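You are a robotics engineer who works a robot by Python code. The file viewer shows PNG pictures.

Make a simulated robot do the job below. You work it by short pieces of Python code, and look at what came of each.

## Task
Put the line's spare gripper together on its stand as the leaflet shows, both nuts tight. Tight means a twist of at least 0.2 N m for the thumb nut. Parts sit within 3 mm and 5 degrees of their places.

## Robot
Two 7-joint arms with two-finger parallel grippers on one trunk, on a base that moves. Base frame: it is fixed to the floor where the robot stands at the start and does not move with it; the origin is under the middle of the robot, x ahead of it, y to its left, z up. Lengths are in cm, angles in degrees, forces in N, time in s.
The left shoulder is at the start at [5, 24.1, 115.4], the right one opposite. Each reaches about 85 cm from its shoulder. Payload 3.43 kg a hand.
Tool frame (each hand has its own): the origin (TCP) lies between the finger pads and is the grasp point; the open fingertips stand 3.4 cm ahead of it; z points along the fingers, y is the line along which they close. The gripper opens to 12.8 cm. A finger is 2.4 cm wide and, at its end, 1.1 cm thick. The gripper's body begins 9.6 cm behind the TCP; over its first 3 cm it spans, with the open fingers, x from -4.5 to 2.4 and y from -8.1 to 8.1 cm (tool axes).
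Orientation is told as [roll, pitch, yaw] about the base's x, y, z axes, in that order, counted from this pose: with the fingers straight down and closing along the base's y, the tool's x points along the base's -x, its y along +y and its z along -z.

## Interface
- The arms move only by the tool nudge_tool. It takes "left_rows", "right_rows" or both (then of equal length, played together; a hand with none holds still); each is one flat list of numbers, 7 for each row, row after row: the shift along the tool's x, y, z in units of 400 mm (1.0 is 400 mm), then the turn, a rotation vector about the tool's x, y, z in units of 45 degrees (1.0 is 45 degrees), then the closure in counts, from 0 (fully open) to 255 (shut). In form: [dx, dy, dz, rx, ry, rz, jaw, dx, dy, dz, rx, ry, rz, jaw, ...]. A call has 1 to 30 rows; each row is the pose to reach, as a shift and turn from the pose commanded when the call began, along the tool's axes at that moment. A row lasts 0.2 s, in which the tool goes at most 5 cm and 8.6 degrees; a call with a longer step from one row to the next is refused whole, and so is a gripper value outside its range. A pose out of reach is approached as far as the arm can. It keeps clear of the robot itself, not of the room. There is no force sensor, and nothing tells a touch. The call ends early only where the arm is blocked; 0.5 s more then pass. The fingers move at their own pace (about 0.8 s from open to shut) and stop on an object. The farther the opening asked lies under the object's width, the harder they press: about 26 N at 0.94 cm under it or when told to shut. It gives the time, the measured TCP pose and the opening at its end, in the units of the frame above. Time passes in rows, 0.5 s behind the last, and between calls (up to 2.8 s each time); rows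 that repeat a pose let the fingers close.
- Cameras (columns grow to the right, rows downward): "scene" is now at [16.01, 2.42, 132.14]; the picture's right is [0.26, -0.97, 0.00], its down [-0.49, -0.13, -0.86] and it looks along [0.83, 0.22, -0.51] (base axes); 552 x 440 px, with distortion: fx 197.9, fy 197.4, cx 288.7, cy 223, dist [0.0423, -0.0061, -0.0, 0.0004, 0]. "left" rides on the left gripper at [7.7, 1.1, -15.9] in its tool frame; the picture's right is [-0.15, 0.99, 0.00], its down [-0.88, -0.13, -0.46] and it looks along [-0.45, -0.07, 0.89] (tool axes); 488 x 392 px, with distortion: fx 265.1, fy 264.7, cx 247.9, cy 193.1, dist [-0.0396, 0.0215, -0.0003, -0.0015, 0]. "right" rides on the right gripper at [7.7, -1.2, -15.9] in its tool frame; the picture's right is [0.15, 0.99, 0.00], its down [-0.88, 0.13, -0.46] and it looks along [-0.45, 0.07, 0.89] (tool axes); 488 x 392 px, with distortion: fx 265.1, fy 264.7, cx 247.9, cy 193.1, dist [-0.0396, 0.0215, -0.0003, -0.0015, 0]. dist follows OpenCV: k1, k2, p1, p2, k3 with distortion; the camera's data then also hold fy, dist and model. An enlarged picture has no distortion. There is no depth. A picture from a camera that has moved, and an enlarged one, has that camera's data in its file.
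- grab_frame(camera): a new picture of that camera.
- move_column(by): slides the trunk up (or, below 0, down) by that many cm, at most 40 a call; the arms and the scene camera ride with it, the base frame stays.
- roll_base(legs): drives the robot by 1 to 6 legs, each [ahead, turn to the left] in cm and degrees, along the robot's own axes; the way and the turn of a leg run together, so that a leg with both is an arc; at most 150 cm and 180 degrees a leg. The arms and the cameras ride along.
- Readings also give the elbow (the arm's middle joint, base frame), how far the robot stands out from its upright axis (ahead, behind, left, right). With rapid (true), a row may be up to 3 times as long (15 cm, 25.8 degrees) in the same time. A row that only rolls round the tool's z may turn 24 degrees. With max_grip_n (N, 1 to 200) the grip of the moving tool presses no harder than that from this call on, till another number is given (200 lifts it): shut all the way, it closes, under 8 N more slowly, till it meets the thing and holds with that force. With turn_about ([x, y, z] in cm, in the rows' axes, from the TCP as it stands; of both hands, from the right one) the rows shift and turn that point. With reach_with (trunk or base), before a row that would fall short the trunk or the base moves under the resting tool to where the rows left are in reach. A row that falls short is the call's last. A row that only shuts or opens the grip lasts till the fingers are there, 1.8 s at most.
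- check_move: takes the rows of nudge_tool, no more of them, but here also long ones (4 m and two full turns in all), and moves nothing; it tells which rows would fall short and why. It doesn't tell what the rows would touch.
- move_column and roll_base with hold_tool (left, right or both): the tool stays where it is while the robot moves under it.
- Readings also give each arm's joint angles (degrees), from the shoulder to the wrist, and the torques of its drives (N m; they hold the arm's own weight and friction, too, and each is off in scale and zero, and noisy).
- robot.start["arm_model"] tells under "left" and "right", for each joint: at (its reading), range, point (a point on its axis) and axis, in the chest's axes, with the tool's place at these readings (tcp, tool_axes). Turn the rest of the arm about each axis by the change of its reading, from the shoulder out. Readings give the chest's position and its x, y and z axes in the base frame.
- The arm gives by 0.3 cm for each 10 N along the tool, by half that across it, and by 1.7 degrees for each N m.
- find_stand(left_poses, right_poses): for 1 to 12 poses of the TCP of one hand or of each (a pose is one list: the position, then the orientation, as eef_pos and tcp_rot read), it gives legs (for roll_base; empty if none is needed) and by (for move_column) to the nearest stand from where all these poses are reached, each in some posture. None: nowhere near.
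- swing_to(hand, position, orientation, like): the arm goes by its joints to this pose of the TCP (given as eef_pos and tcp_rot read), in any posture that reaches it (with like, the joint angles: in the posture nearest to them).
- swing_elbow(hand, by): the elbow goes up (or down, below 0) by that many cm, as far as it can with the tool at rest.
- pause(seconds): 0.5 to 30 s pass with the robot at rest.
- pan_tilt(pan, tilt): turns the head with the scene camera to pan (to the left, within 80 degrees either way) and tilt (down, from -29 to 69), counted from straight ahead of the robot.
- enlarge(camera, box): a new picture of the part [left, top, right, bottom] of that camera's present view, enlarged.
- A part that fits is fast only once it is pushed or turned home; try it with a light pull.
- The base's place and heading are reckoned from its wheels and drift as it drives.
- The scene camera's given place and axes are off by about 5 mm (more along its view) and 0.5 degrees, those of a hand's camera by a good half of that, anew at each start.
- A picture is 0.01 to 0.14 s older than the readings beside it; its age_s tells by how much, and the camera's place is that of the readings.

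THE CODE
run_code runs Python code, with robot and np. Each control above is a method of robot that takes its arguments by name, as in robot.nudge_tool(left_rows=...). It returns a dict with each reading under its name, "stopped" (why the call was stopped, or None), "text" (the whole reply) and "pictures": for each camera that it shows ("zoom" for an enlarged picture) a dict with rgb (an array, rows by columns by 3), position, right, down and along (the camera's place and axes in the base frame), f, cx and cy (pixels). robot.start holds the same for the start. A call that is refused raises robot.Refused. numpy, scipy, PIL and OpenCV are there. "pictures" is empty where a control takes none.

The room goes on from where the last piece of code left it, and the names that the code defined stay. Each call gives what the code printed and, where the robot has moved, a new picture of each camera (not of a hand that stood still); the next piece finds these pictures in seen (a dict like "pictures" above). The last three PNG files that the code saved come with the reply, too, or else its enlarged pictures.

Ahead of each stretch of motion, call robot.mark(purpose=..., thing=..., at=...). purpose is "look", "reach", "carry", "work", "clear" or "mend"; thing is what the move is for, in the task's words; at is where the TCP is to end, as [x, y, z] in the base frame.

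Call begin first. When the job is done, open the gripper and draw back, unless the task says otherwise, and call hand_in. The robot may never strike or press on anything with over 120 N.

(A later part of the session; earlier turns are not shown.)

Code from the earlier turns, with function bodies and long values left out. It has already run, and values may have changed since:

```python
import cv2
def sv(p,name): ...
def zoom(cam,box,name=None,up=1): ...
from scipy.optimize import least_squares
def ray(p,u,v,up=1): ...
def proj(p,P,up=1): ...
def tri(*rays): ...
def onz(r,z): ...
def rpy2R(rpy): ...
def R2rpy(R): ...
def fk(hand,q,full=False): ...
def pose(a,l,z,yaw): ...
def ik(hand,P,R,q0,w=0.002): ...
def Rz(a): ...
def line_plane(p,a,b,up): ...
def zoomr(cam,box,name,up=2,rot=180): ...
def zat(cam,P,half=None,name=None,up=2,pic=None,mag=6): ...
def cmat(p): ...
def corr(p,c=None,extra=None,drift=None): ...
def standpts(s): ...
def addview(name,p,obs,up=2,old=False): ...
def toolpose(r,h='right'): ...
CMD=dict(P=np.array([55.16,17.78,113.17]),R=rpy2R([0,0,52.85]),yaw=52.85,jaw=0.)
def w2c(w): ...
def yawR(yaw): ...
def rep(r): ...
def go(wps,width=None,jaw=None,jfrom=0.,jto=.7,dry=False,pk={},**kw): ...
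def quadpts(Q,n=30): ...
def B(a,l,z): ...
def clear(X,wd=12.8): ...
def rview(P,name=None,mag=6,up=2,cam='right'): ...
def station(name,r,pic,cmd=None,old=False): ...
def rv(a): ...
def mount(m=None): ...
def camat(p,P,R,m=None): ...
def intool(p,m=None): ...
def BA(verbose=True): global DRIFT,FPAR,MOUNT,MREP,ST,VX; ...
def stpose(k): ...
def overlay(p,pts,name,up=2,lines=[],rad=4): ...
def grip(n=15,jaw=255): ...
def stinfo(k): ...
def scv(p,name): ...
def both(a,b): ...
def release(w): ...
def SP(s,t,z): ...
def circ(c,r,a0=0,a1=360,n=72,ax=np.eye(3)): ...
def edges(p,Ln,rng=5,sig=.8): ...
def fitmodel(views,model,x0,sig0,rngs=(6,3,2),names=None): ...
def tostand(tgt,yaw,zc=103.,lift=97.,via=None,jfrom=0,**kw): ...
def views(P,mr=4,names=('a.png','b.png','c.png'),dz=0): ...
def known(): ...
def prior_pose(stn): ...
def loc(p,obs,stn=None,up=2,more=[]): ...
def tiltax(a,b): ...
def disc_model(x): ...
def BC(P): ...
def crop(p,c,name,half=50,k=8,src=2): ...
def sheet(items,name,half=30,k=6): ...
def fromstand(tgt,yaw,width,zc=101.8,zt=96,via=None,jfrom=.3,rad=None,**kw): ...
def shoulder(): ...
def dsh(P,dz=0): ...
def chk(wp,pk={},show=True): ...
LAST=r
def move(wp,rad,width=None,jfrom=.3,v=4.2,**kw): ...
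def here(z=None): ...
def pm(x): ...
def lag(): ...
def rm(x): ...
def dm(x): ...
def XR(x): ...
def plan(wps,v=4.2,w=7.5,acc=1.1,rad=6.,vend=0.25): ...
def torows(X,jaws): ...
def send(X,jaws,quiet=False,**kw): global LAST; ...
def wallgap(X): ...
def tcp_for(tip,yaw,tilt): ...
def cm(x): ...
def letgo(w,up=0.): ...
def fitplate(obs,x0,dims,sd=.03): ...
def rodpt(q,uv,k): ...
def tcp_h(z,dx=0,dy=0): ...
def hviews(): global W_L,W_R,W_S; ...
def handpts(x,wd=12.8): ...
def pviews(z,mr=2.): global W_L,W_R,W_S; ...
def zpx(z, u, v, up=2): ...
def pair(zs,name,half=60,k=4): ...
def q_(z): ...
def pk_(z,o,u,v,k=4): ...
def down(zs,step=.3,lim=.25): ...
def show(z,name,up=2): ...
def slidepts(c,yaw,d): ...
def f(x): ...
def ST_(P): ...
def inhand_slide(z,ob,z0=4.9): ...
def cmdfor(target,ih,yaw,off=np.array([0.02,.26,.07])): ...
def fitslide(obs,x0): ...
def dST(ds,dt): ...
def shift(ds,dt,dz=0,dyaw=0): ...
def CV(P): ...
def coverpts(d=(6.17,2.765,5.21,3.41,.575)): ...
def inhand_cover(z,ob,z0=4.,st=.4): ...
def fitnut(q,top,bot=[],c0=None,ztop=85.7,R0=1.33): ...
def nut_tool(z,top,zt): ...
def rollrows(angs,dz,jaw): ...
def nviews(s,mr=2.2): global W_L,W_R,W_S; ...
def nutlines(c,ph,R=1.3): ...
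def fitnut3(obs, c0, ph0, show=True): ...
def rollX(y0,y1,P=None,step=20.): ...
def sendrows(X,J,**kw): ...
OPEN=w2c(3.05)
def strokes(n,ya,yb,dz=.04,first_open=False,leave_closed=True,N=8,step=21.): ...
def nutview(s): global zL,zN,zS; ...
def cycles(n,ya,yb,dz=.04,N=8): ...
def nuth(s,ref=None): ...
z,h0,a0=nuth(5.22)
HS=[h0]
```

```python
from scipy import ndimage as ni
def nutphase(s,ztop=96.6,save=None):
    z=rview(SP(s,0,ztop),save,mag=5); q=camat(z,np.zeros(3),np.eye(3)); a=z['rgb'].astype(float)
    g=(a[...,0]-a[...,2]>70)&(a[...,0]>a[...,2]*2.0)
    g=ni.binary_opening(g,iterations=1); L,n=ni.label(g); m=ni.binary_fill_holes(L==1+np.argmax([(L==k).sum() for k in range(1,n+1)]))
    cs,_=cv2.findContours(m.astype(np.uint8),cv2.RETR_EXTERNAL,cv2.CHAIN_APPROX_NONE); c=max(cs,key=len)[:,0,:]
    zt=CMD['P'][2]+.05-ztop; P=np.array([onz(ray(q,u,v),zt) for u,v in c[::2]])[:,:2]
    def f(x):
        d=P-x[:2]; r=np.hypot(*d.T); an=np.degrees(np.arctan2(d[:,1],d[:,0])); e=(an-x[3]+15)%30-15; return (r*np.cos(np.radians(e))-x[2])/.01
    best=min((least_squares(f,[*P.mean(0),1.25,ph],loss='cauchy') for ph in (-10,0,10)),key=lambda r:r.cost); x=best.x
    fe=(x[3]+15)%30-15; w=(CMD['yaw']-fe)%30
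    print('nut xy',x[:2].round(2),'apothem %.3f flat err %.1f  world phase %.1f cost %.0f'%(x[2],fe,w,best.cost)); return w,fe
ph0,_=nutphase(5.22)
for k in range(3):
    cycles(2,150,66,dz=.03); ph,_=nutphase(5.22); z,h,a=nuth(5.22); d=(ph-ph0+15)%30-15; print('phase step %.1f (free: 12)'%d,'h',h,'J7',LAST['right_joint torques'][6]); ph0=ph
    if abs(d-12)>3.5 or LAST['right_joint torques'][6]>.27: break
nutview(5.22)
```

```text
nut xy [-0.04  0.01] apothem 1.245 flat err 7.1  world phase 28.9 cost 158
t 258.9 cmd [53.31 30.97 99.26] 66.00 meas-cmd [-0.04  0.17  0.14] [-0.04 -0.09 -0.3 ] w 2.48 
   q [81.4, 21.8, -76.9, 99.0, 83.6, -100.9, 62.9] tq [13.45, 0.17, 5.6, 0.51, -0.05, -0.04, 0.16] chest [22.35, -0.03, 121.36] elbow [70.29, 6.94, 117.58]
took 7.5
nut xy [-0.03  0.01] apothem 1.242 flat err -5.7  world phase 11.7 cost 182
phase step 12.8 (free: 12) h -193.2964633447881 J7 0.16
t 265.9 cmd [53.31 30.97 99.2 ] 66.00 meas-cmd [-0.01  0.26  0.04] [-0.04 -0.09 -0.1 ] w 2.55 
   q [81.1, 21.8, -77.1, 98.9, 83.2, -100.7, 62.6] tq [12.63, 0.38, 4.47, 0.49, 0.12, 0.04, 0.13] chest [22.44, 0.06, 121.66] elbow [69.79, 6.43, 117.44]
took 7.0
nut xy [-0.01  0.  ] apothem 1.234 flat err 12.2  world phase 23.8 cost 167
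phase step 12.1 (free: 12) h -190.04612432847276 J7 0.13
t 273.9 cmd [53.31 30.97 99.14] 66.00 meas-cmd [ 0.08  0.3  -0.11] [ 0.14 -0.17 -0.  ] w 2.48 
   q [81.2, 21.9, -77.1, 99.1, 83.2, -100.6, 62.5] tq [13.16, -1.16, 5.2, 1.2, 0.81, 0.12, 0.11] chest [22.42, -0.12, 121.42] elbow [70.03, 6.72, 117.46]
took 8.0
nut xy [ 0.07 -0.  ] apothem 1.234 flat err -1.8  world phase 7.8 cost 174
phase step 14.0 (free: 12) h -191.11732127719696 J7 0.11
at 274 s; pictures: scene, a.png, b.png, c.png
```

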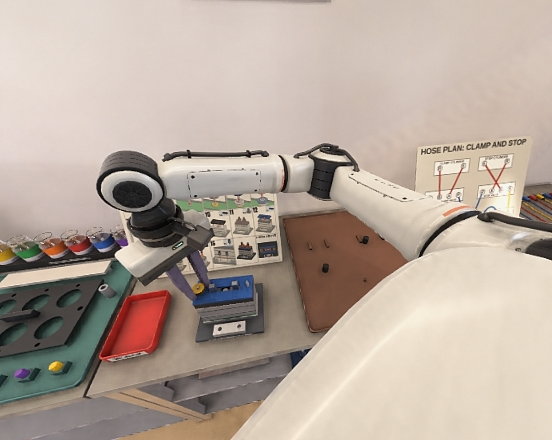

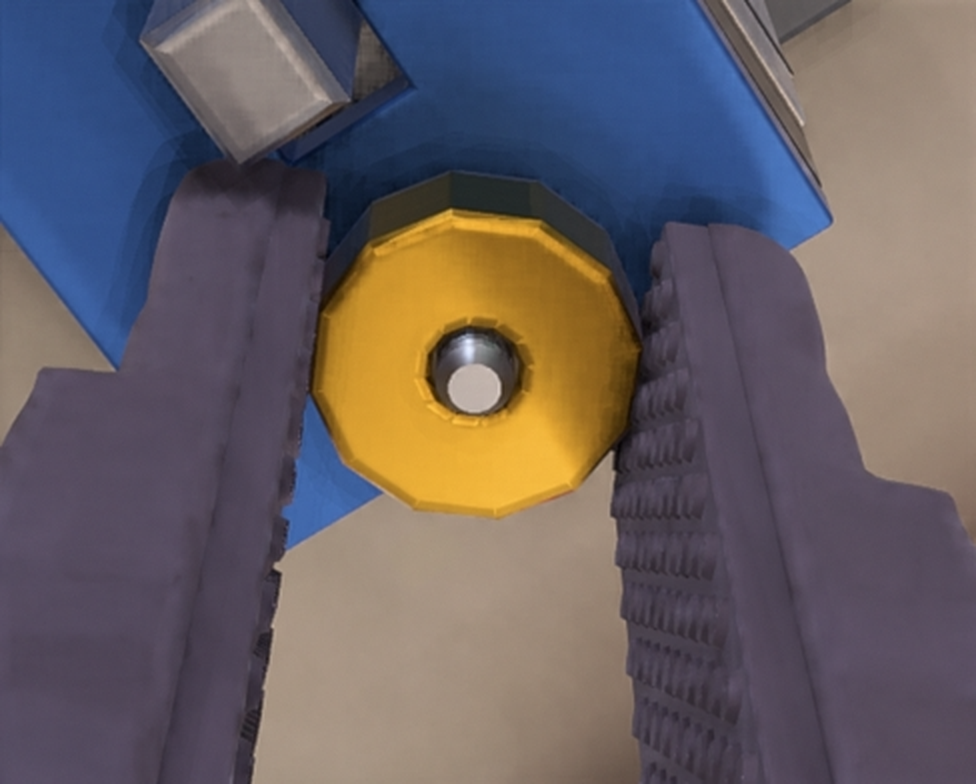

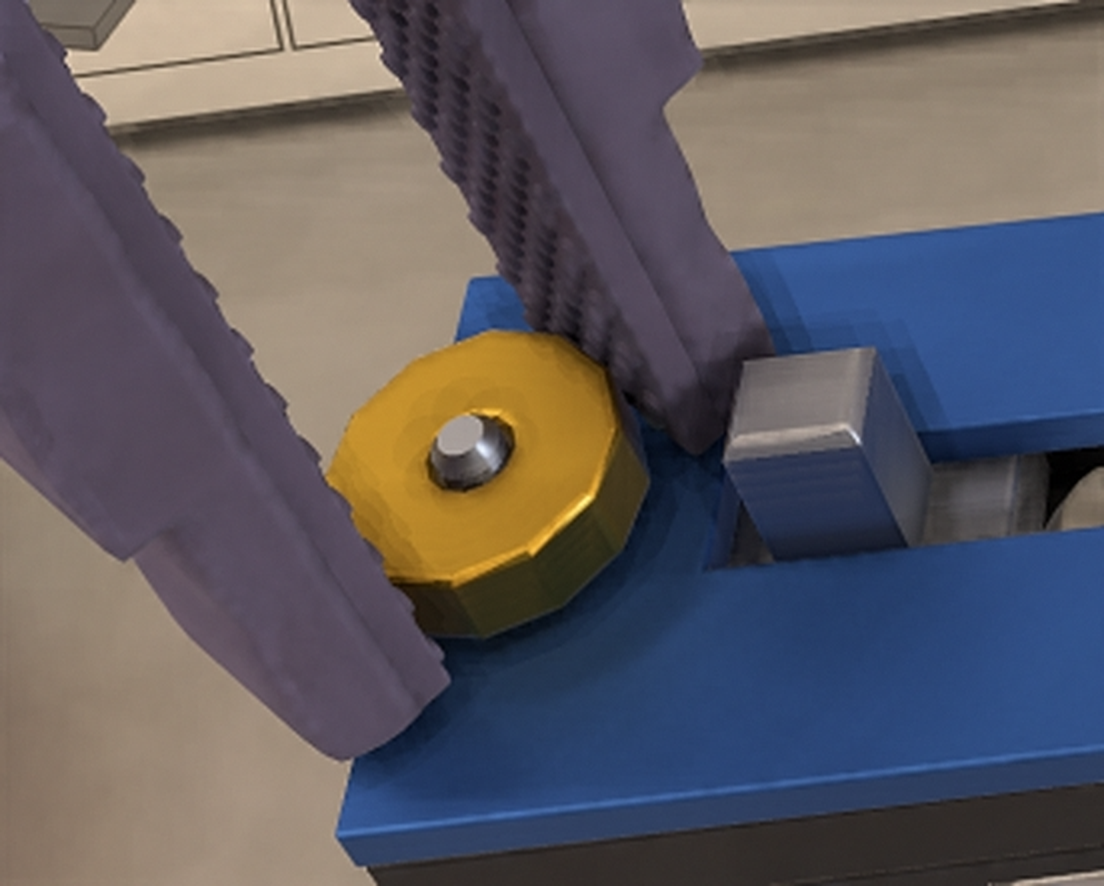

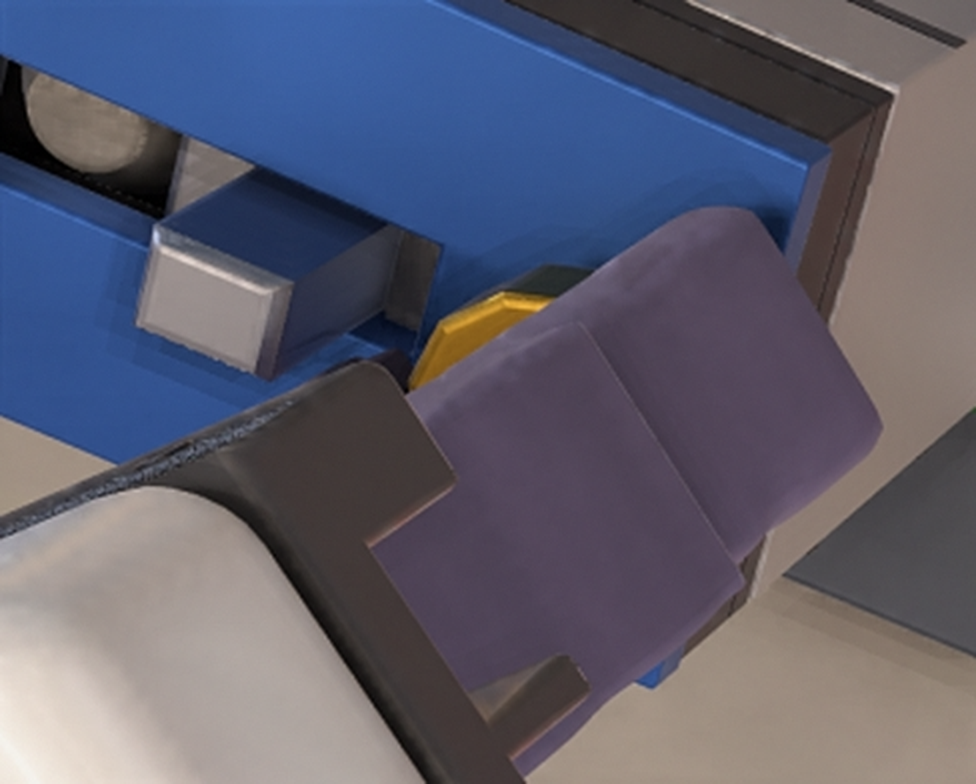

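```python
for k in range(4):
    cycles(1,150,66,dz=.02); ph,fe=nutphase(5.22); d=(ph-ph0+15)%30-15; print('phase step %.1f (free: 6)'%d,'J7',LAST['right_joint torques'][6]); ph0=ph
    if abs(d-6)>3 or LAST['right_joint torques'][6]>.27: break
nutview(5.22)
```

```text
t 277.6 cmd [53.31 30.97 99.12] 66.00 meas-cmd [ 0.02  0.29 -0.05] [-0.09  0.04  0.  ] w 2.51 
   q [80.7, 21.7, -76.9, 98.8, 82.8, -100.9, 62.5] tq [12.86, 0.25, 5.12, 0.65, -0.14, -0.12, 0.23] chest [22.51, -0.18, 121.83] elbow [69.96, 6.95, 117.16]
took 3.7
nut xy [-0.01 -0.  ] apothem 1.239 flat err -0.8  world phase 6.8 cost 170
phase step -1.0 (free: 6) J7 0.23
at 278 s; pictures: scene, a.png, b.png, c.png
```

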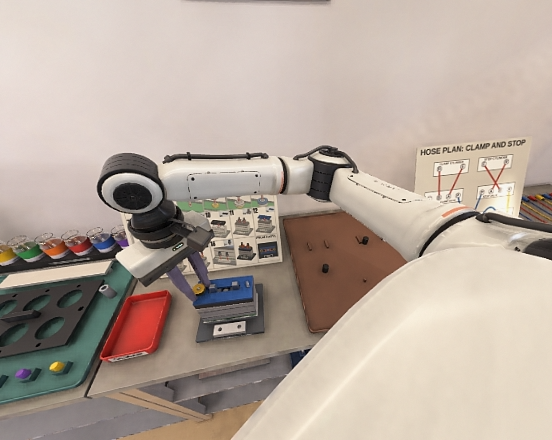

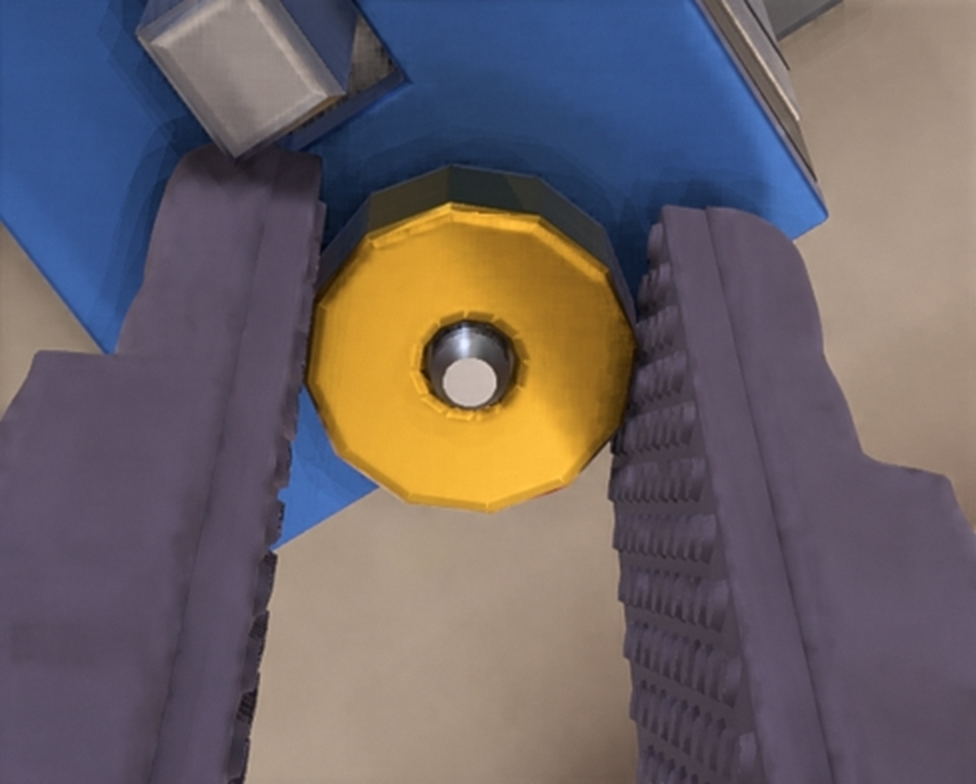

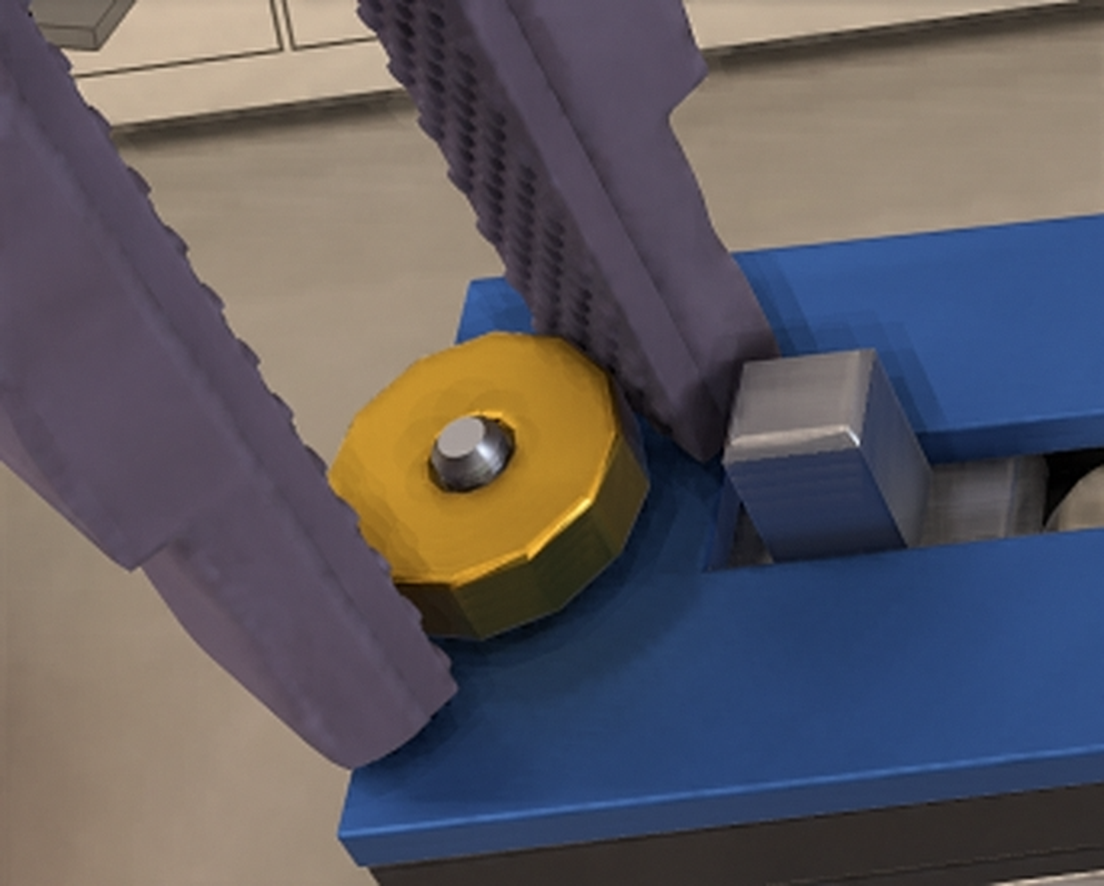

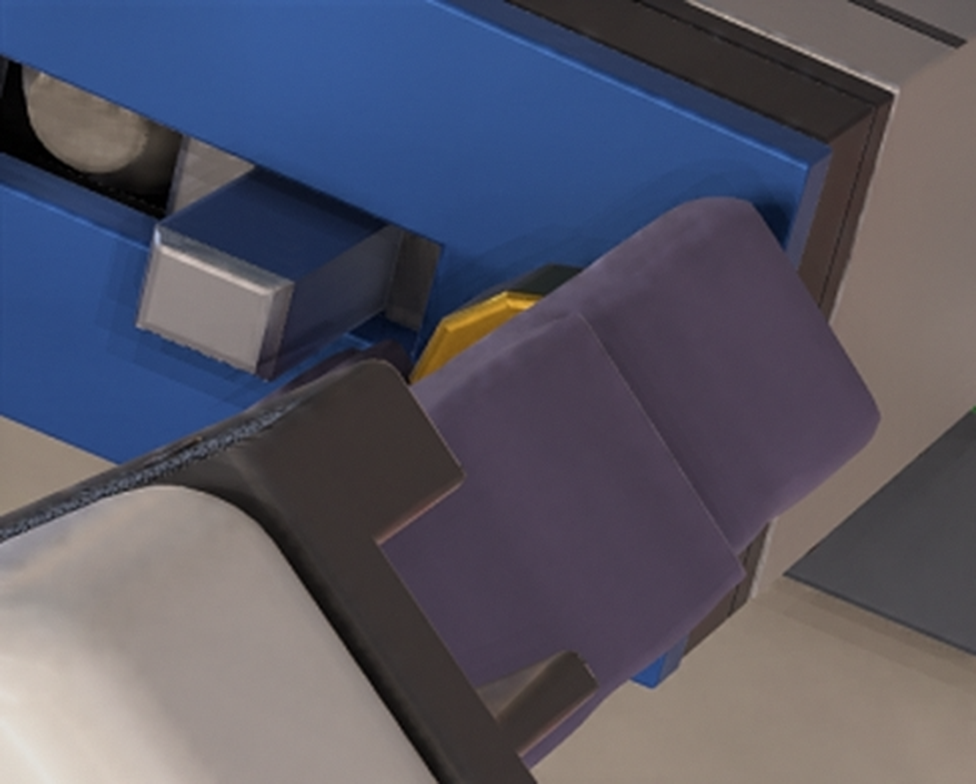

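```python
P=CMD['P'].copy(); ya=126.8
X=[np.r_[P,66,0]]+rollX(66,ya,P,21)+[np.r_[P,ya,0]]*2; J=[OPEN]*(len(X)-1)+[255]
sendrows(X,J,max_grip_n=26); rep(LAST); ph0,fe=nutphase(5.22); T0=LAST['right_joint torques'][6]
def tighten(s,steps,lim=.36,base=.14):
    for d in steps:
        y0=CMD['yaw']; n=max(1,int(np.ceil(d/2.5))); sendrows([np.r_[CMD['P'],y0-d*(k+1)/n,0] for k in range(n)],[255]*n)
        t=LAST['right_joint torques'][6]; yerr=(LAST['right_tcp_rot'][2]-CMD['yaw']+180)%360-180
        print('yaw %.1f J7 %.2f yaw lag %.2f w %.2f'%(CMD['yaw'],t,yerr,LAST['right_gripper_width']),end=' | '); nutphase(s)
        if abs(t-base)>=lim: break
tighten(5.22,[4,4,4])
nutview(5.22)
```

```text
t 280.1 cmd [53.31 30.97 99.12] 126.80 meas-cmd [ 0.04  0.3  -0.03] [-0.06  0.08 -0.1 ] w 2.44 
   q [82.6, 22.2, -79.1, 98.8, 84.5, -99.0, 1.8] tq [14.24, 0.31, 5.39, 0.67, -0.15, -0.05, 0.15] chest [22.51, -0.17, 121.79] elbow [70.26, 6.76, 118.43]
nut xy [ 0.   -0.02] apothem 1.241 flat err 0.1  world phase 6.7 cost 184
yaw 122.8 J7 0.40 yaw lag 0.30 w 2.44 | nut xy [-0.   -0.02] apothem 1.240 flat err -0.3  world phase 3.1 cost 183
yaw 118.8 J7 0.41 yaw lag 0.20 w 2.44 | nut xy [-0.01 -0.02] apothem 1.240 flat err -1.1  world phase 29.9 cost 182
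yaw 114.8 J7 0.43 yaw lag 0.50 w 2.44 | nut xy [-0.01 -0.02] apothem 1.239 flat err -2.2  world phase 27.0 cost 171
at 282 s; pictures: scene, right, a.png, b.png, c.png
```

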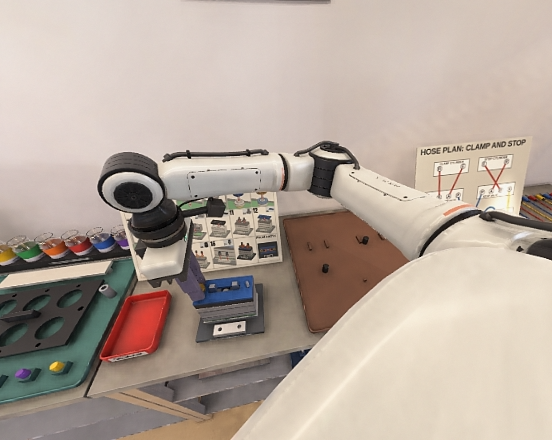

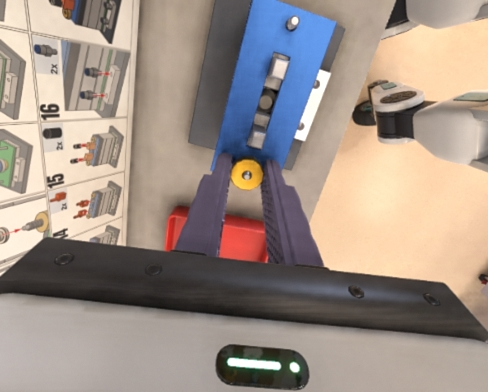

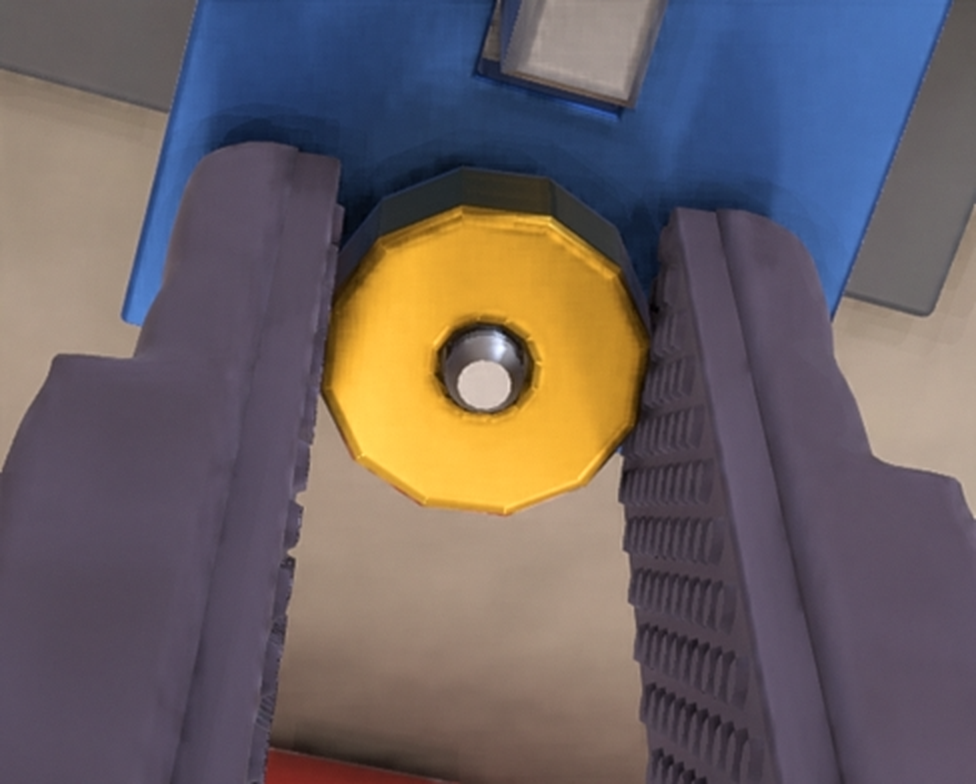

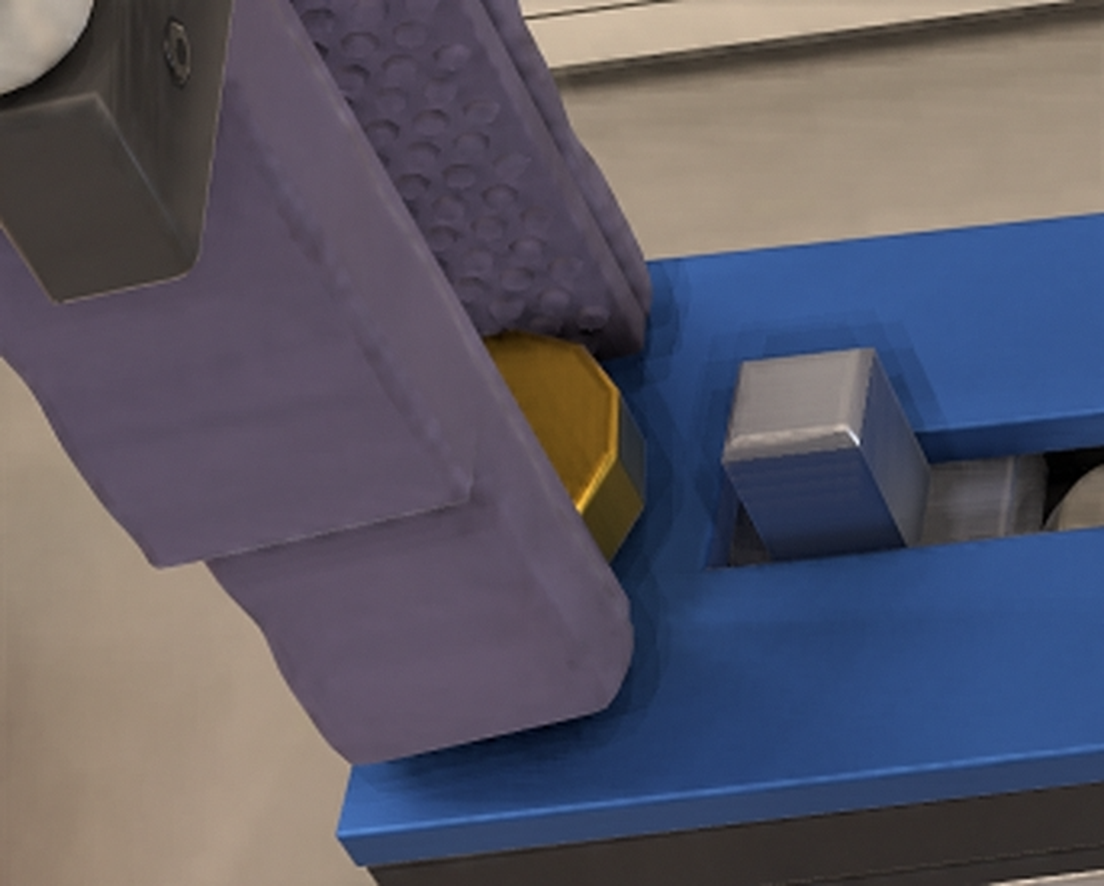

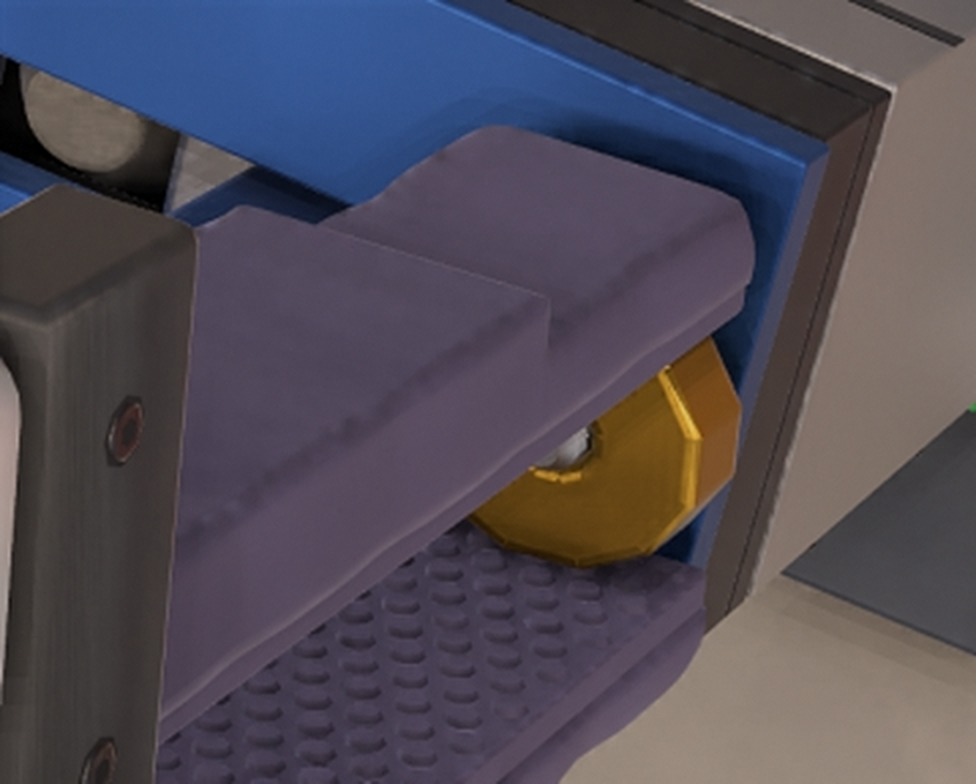

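```python
tighten(5.22,[7,7],lim=.38)
nutview(5.22)
```

```text
yaw 107.8 J7 0.52 yaw lag 0.40 w 2.44 | nut xy [ 0.03 -0.02] apothem 1.243 flat err -4.0  world phase 21.8 cost 169
at 283 s; pictures: scene, right, a.png, b.png, c.png
```

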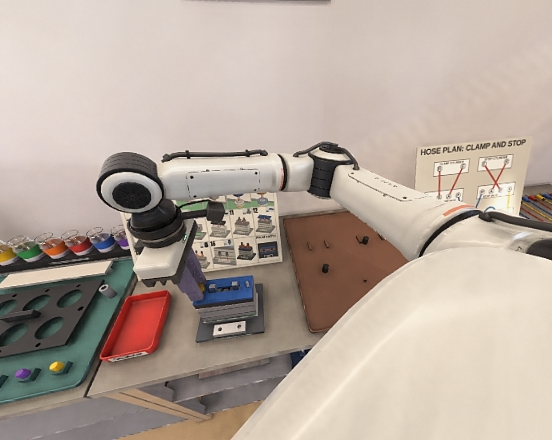

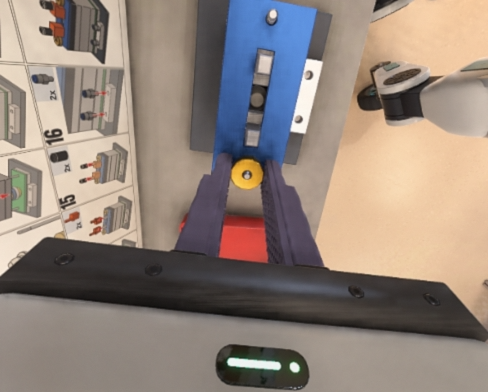

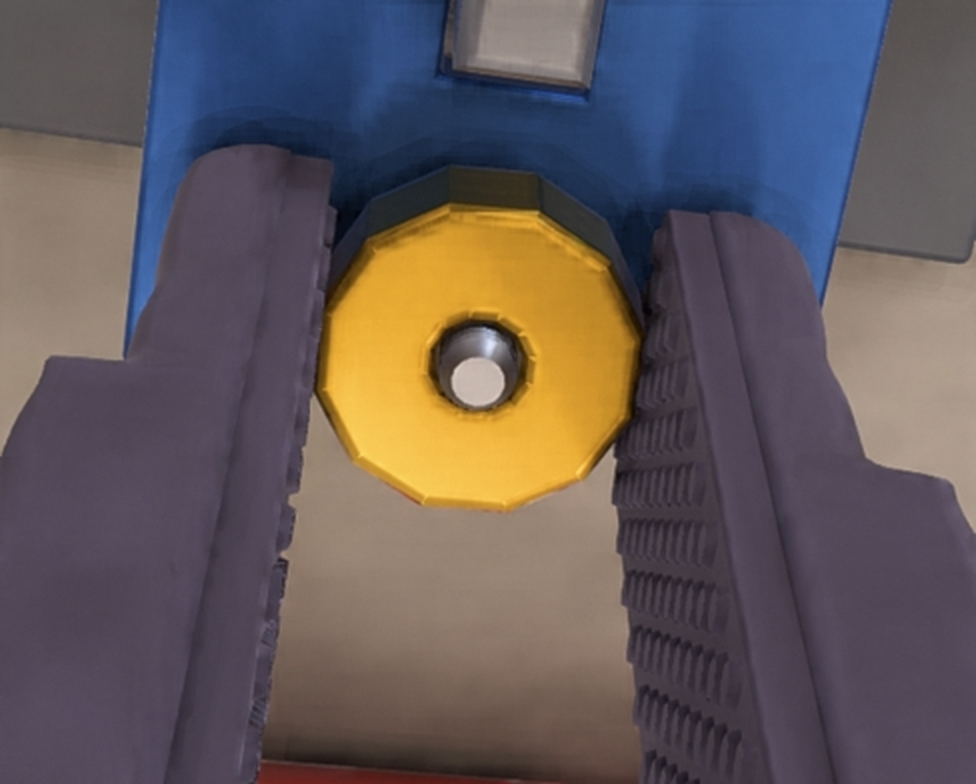

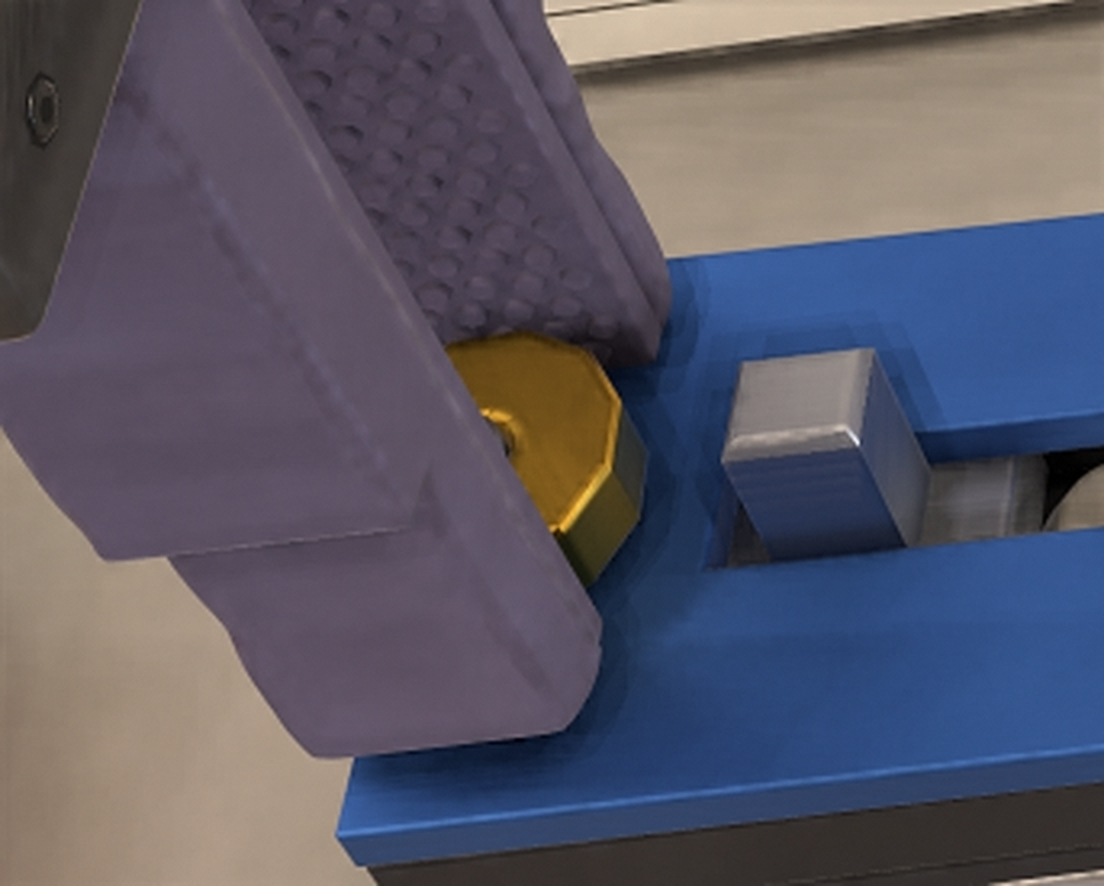

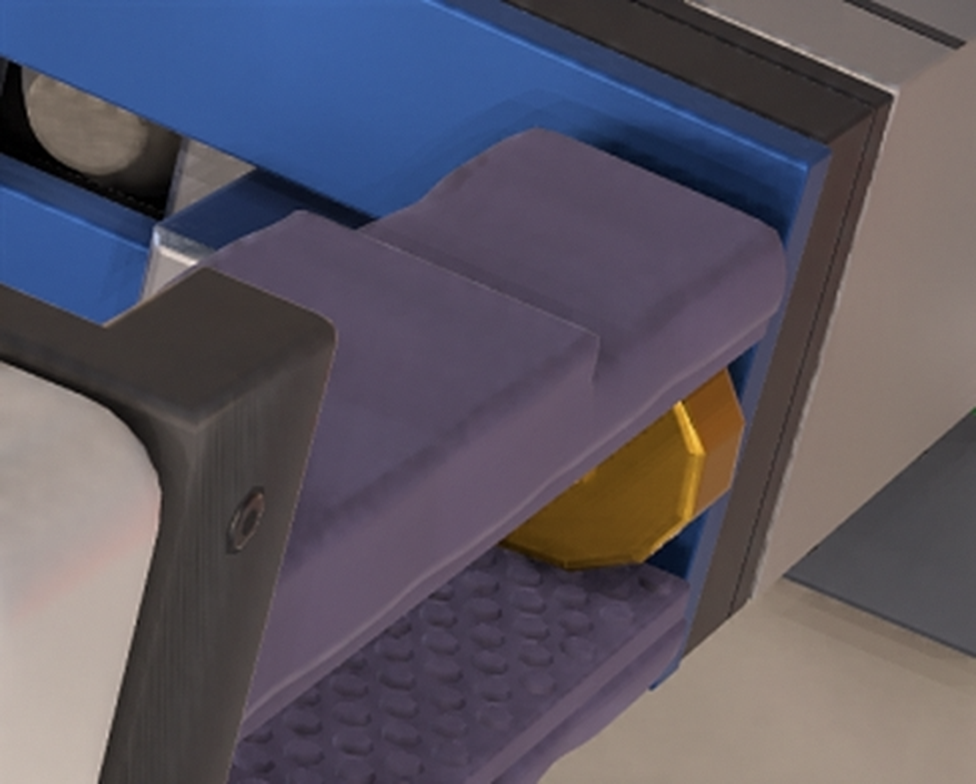

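```python
robot.mark(purpose='clear',thing='thumb nut',at=[53.31,30.97,102.5])
letgo(3.6)
N2=np.array([72.87,-18.34,85.8]); yn=148.43
g=np.r_[N2[:2]-[-.04,.25],N2[2]-.6+3.4+1.5]
robot.mark(purpose='reach',thing='thumb nut',at=list(g-[0,0,1.5]))
wp=[(np.r_[CMD['P'][:2],103.4],CMD['yaw']),(np.r_[g[:2]+[0,1.],98.5],yn),(g,yn)]
X,j=go(wp,dry=True,pk=dict(rad=[2.2,4.5])); print(np.c_[X,dsh(X)].round(1))
move(wp,[2.2,4.5])
N_1=rview(N2,'a.png',mag=4); station('N1',LAST,N_1,CMD)
N_f2=rview([75.7,-22.9,87],'b.png',mag=4); N_S=rview(SP(0,0,95),'c.png',cam='scene',mag=7); N_L=rview(SP(0,0,94.5),None,cam='left',mag=5)
N_fit=rview([67.52,-18.86,86.5],None,mag=6); N_fit2=rview(B(57.8,-45.7,86.5),None,mag=6)
```

```text
[[ 53.3  31.   99.9 107.8   0.   42.5]
 [ 53.3  30.9 101.7 107.8   0.   42.6]
 [ 54.   29.1 103.2 109.3   0.   41.2]
 [ 55.5  25.6 102.9 112.3   0.   38.1]
 [ 57.   21.9 102.5 115.4   0.   35. ]
 [ 58.5  18.1 102.1 118.6   0.   32.1]
 [ 60.   14.3 101.7 121.7   0.   29.5]
 [ 61.5  10.6 101.3 124.9   0.   27.2]
 [ 63.1   6.8 101.  128.    0.   25.5]
 [ 64.6   3.1 100.6 131.2   0.   24.2]
 [ 66.1  -0.7 100.2 134.3   0.   23.6]
 [ 67.6  -4.5  99.8 137.4   0.   23.7]
 [ 69.1  -8.2  99.4 140.6   0.   24.5]
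 [ 70.6 -12.   99.1 143.7   0.   26. ]
 [ 72.1 -15.7  98.3 146.8   0.   27.8]
 [ 72.9 -17.8  95.4 148.3   0.   29.2]
 [ 72.9 -18.3  92.6 148.4   0.   29.8]
 [ 72.9 -18.5  90.9 148.4   0.   30.2]
 [ 72.9 -18.6  90.1 148.4   0.   30.4]]
rows 19 leaflet 15.5 dmin 23.6 dmax 42.6 every row is in reach
t 288.1 cmd [ 72.91 -18.59  90.1 ] 148.43 meas-cmd [-0.07  0.16 -0.  ] [ 0.    0.   -0.23] w 3.62 
   q [76.1, 127.4, -100.9, 128.1, 82.9, -67.6, -94.0] tq [-1.5, 1.78, 4.15, 0.95, -0.07, 0.02, 0.15] chest [22.36, -0.13, 121.54] elbow [55.16, -39.4, 125.37]
at 288 s; pictures: scene, right, a.png, b.png, c.png
```

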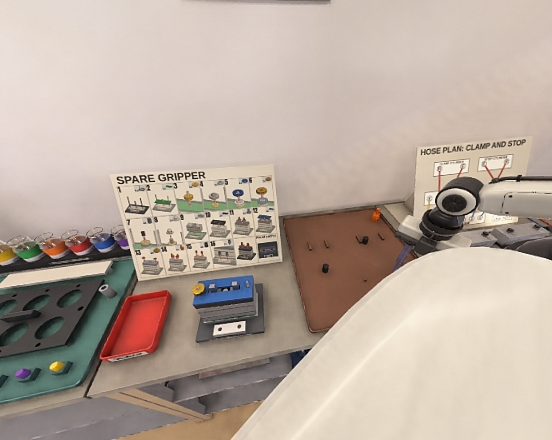

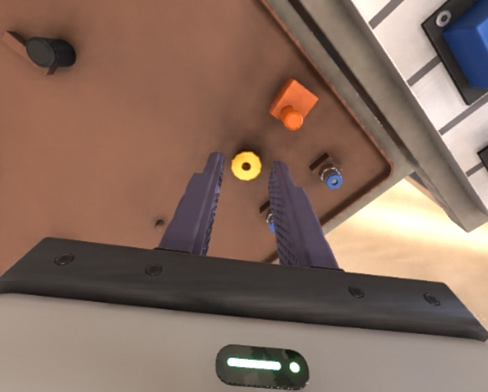

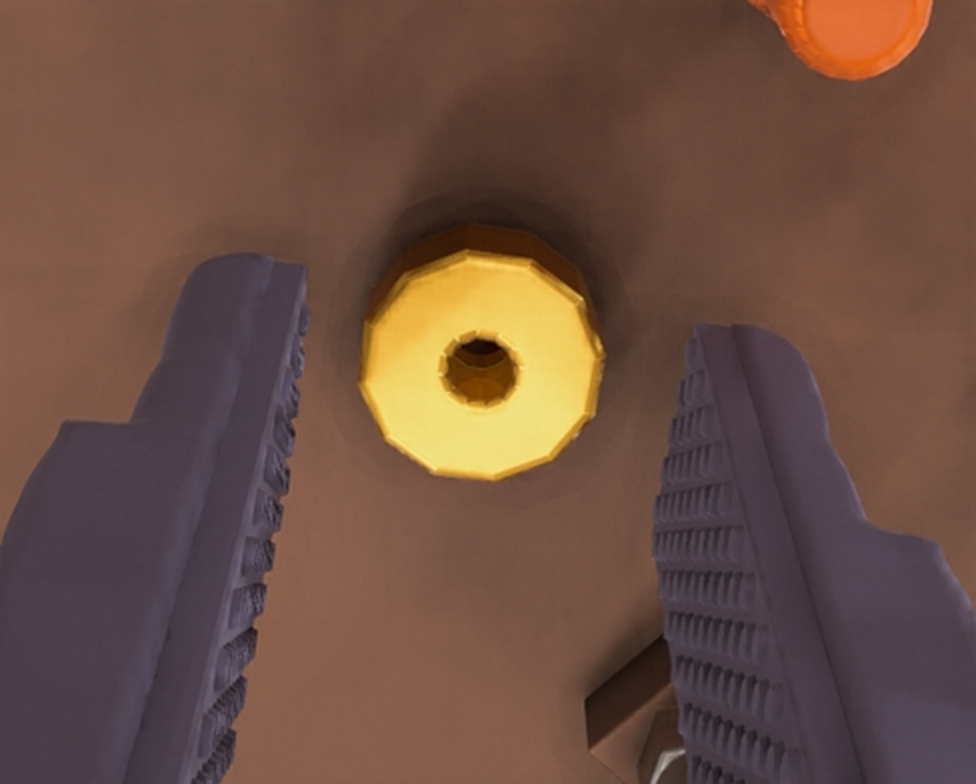

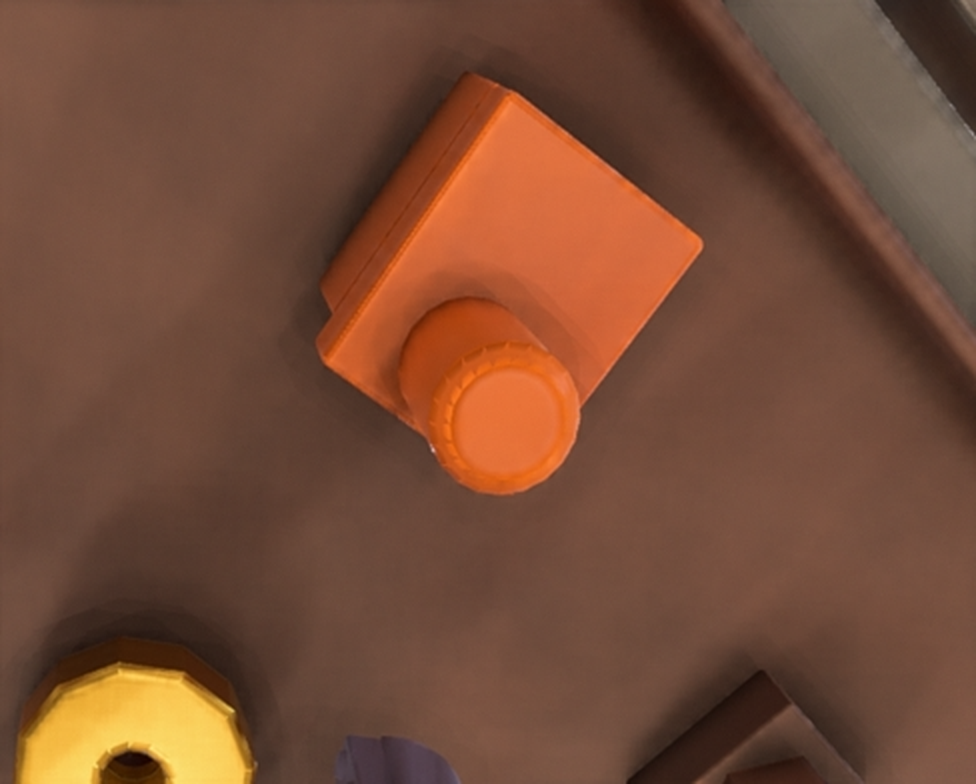

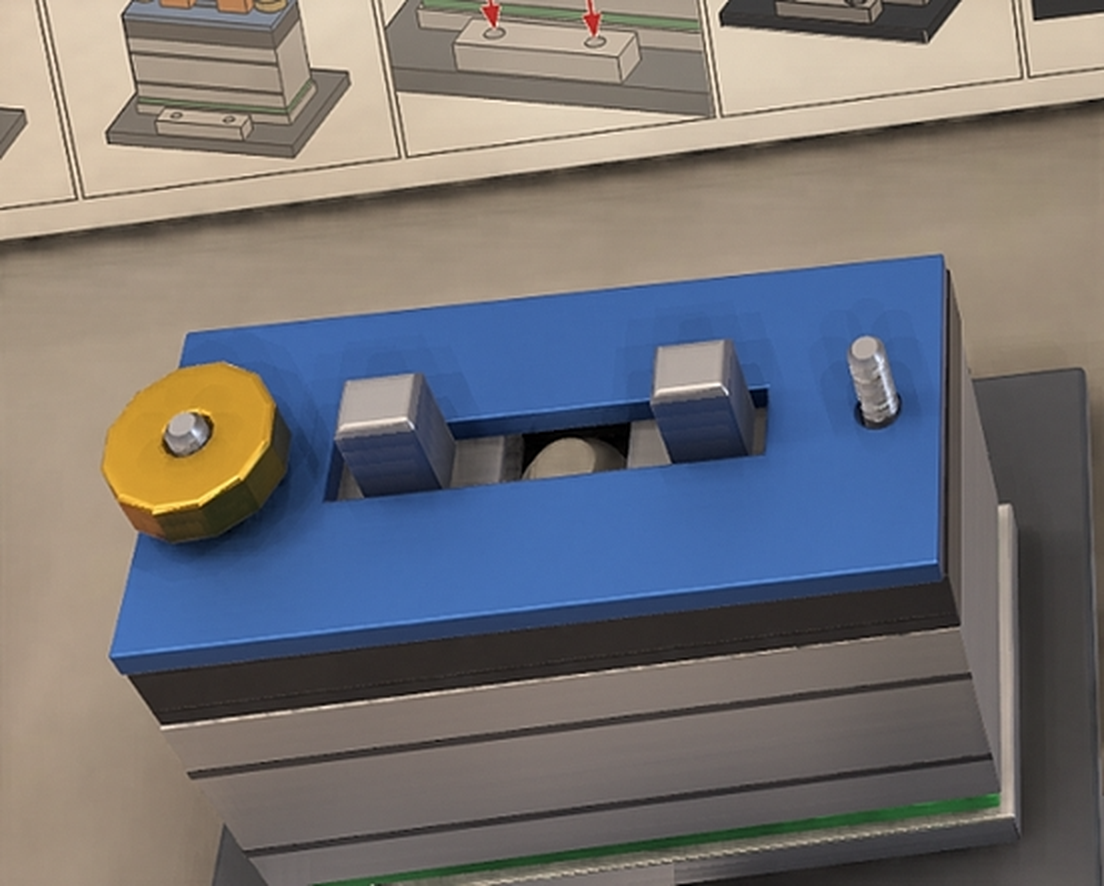

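```python
P0,R0_=prior_pose('N1'); print(P0)
xn=nut_tool(N_1,[(468,250),(534,258),(586,301),(606,357),(595,412),(555,459),(494,481),(432,472),(385,437),(360,381),(367,321),(405,274)],90.15-85.7)
P=CMD['P']+CMD['R']@np.array([xn[0],xn[1],0]); y=CMD['yaw']-xn[3]
send([np.r_[P[:2],z,y] for z in (89.8,89.3,88.85,88.55)],[CMD['jaw']]*4)
grip(20)
N_3=rview(N2,'a.png',mag=5); station('N3',LAST,N_3,CMD); print(prior_pose('N3')[0])
N3_f2=rview([75.7,-22.9,87],None,mag=4)
```

```text
[ 72.91 -18.48  90.07]
nut in tool xy [-0.02 -0.04] R 1.290 flat err (about tool z) 0.1 rms 0.014
t 289.2 cmd [ 72.91 -18.55  88.55] 148.29 meas-cmd [-0.03  0.17  0.03] [-0.08  0.05 -0.19] w 3.62 
   q [76.8, 126.1, -104.4, 127.3, 80.7, -65.4, -93.2] tq [-1.49, 1.77, 4.08, 0.59, -0.05, 0.03, 0.15] chest [22.37, -0.12, 121.51] elbow [56.04, -39.41, 125.09]
t 290.3 cmd [ 72.91 -18.55  88.55] 148.29 meas-cmd [-0.03  0.17  0.03] [-0.08  0.05 -0.19] w 2.46 
   q [76.7, 126.1, -104.4, 127.3, 80.7, -65.4, -93.1] tq [-1.31, 1.88, 3.79, 0.5, -0.03, -0.03, 0.12] chest [22.37, -0.12, 121.51] elbow [56.04, -39.41, 125.09]
[ 72.94 -18.38  88.54]
at 290 s; pictures: scene, right, a.png
```

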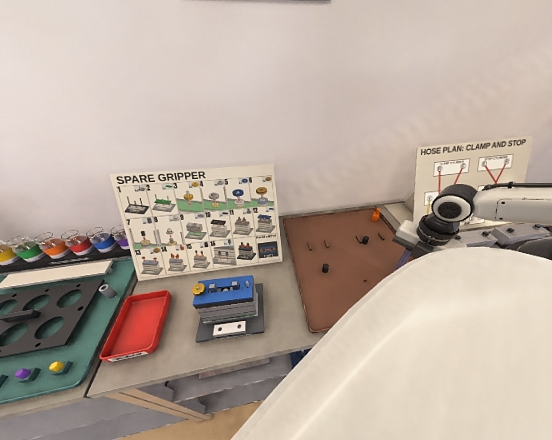

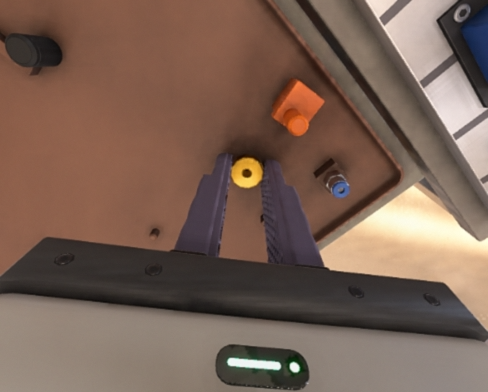

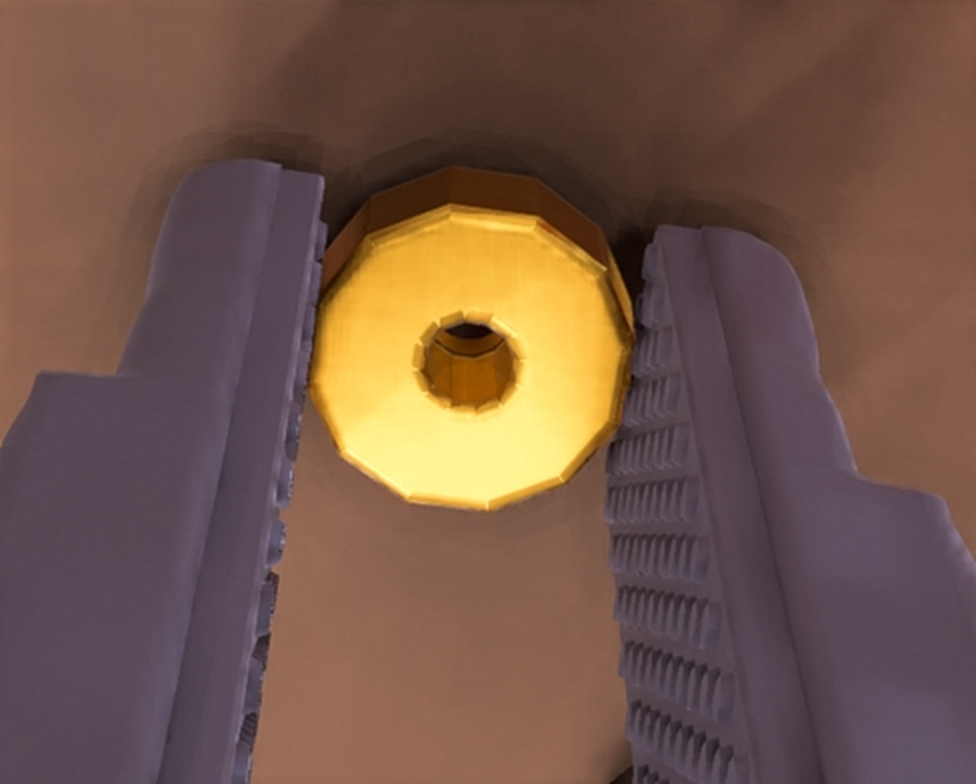

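```python
xn=nut_tool(N_3,[(449,204),(538,215),(608,268),(634,345),(618,423),(566,482),(489,511),(407,502),(341,455),(310,381),(318,302),(368,236)],88.56-85.7)
yw=146.
h=np.array([56.57,21.06,101.54])
robot.mark(purpose='carry',thing='thumb nut',at=list(h-[0,0,1.8]))
p0=CMD['P']
wp=[(np.r_[p0[:2]+[0,.3],97.],CMD['yaw']),(np.r_[.5*(h[:2]+p0[:2])+[3,0],103],147),(np.r_[h[:2],104.5],yw),(h,yw)]
X,j=go(wp,dry=True,pk=dict(rad=[4,8,1.8]));print(np.c_[X,dsh(X)].round(1)[[0,1,2,3,4,5,6,7,-4,-3,-2,-1]])
move(wp,[4,8,1.8])
nviews(-5.22)
```

```text
nut in tool xy [0.03 0.  ] R 1.288 flat err (about tool z) -0.4 rms 0.013
[[ 72.9 -18.5  89.3 148.3   0.   30.7]
 [ 72.9 -18.5  91.  148.3   0.   30.2]
 [ 72.9 -18.3  93.7 148.3   0.   29.6]
 [ 72.5 -16.8  96.9 148.2   0.   28.5]
 [ 71.6 -13.3  98.5 148.    0.   27. ]
 [ 70.6  -9.6  99.6 147.7   0.   26. ]
 [ 69.7  -6.  100.8 147.5   0.   25.5]
 [ 68.5  -2.3 101.8 147.2   0.   25.5]
 [ 58.   18.5 104.3 146.1   0.   32.6]
 [ 56.7  20.8 103.9 146.    0.   34.1]
 [ 56.6  21.1 102.3 146.    0.   34.1]
 [ 56.6  21.1 101.5 146.    0.   34. ]]
rows 17 leaflet 16.8 dmin 25.5 dmax 34.1 every row is in reach
t 294.1 cmd [ 56.57  21.06 101.54] 146.00 meas-cmd [ 0.04  0.33 -0.1 ] [ 0.03 -0.14 -0.3 ] w 2.43 
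   q [85.4, 40.5, -77.8, 119.2, 91.5, -99.9, -14.5] tq [10.97, 0.74, 5.12, 0.28, -0.05, 0.01, 0.16] chest [22.37, -0.12, 121.49] elbow [74.48, -1.88, 120.08]
at 294 s; pictures: scene, right, a.png, b.png, c.png
```

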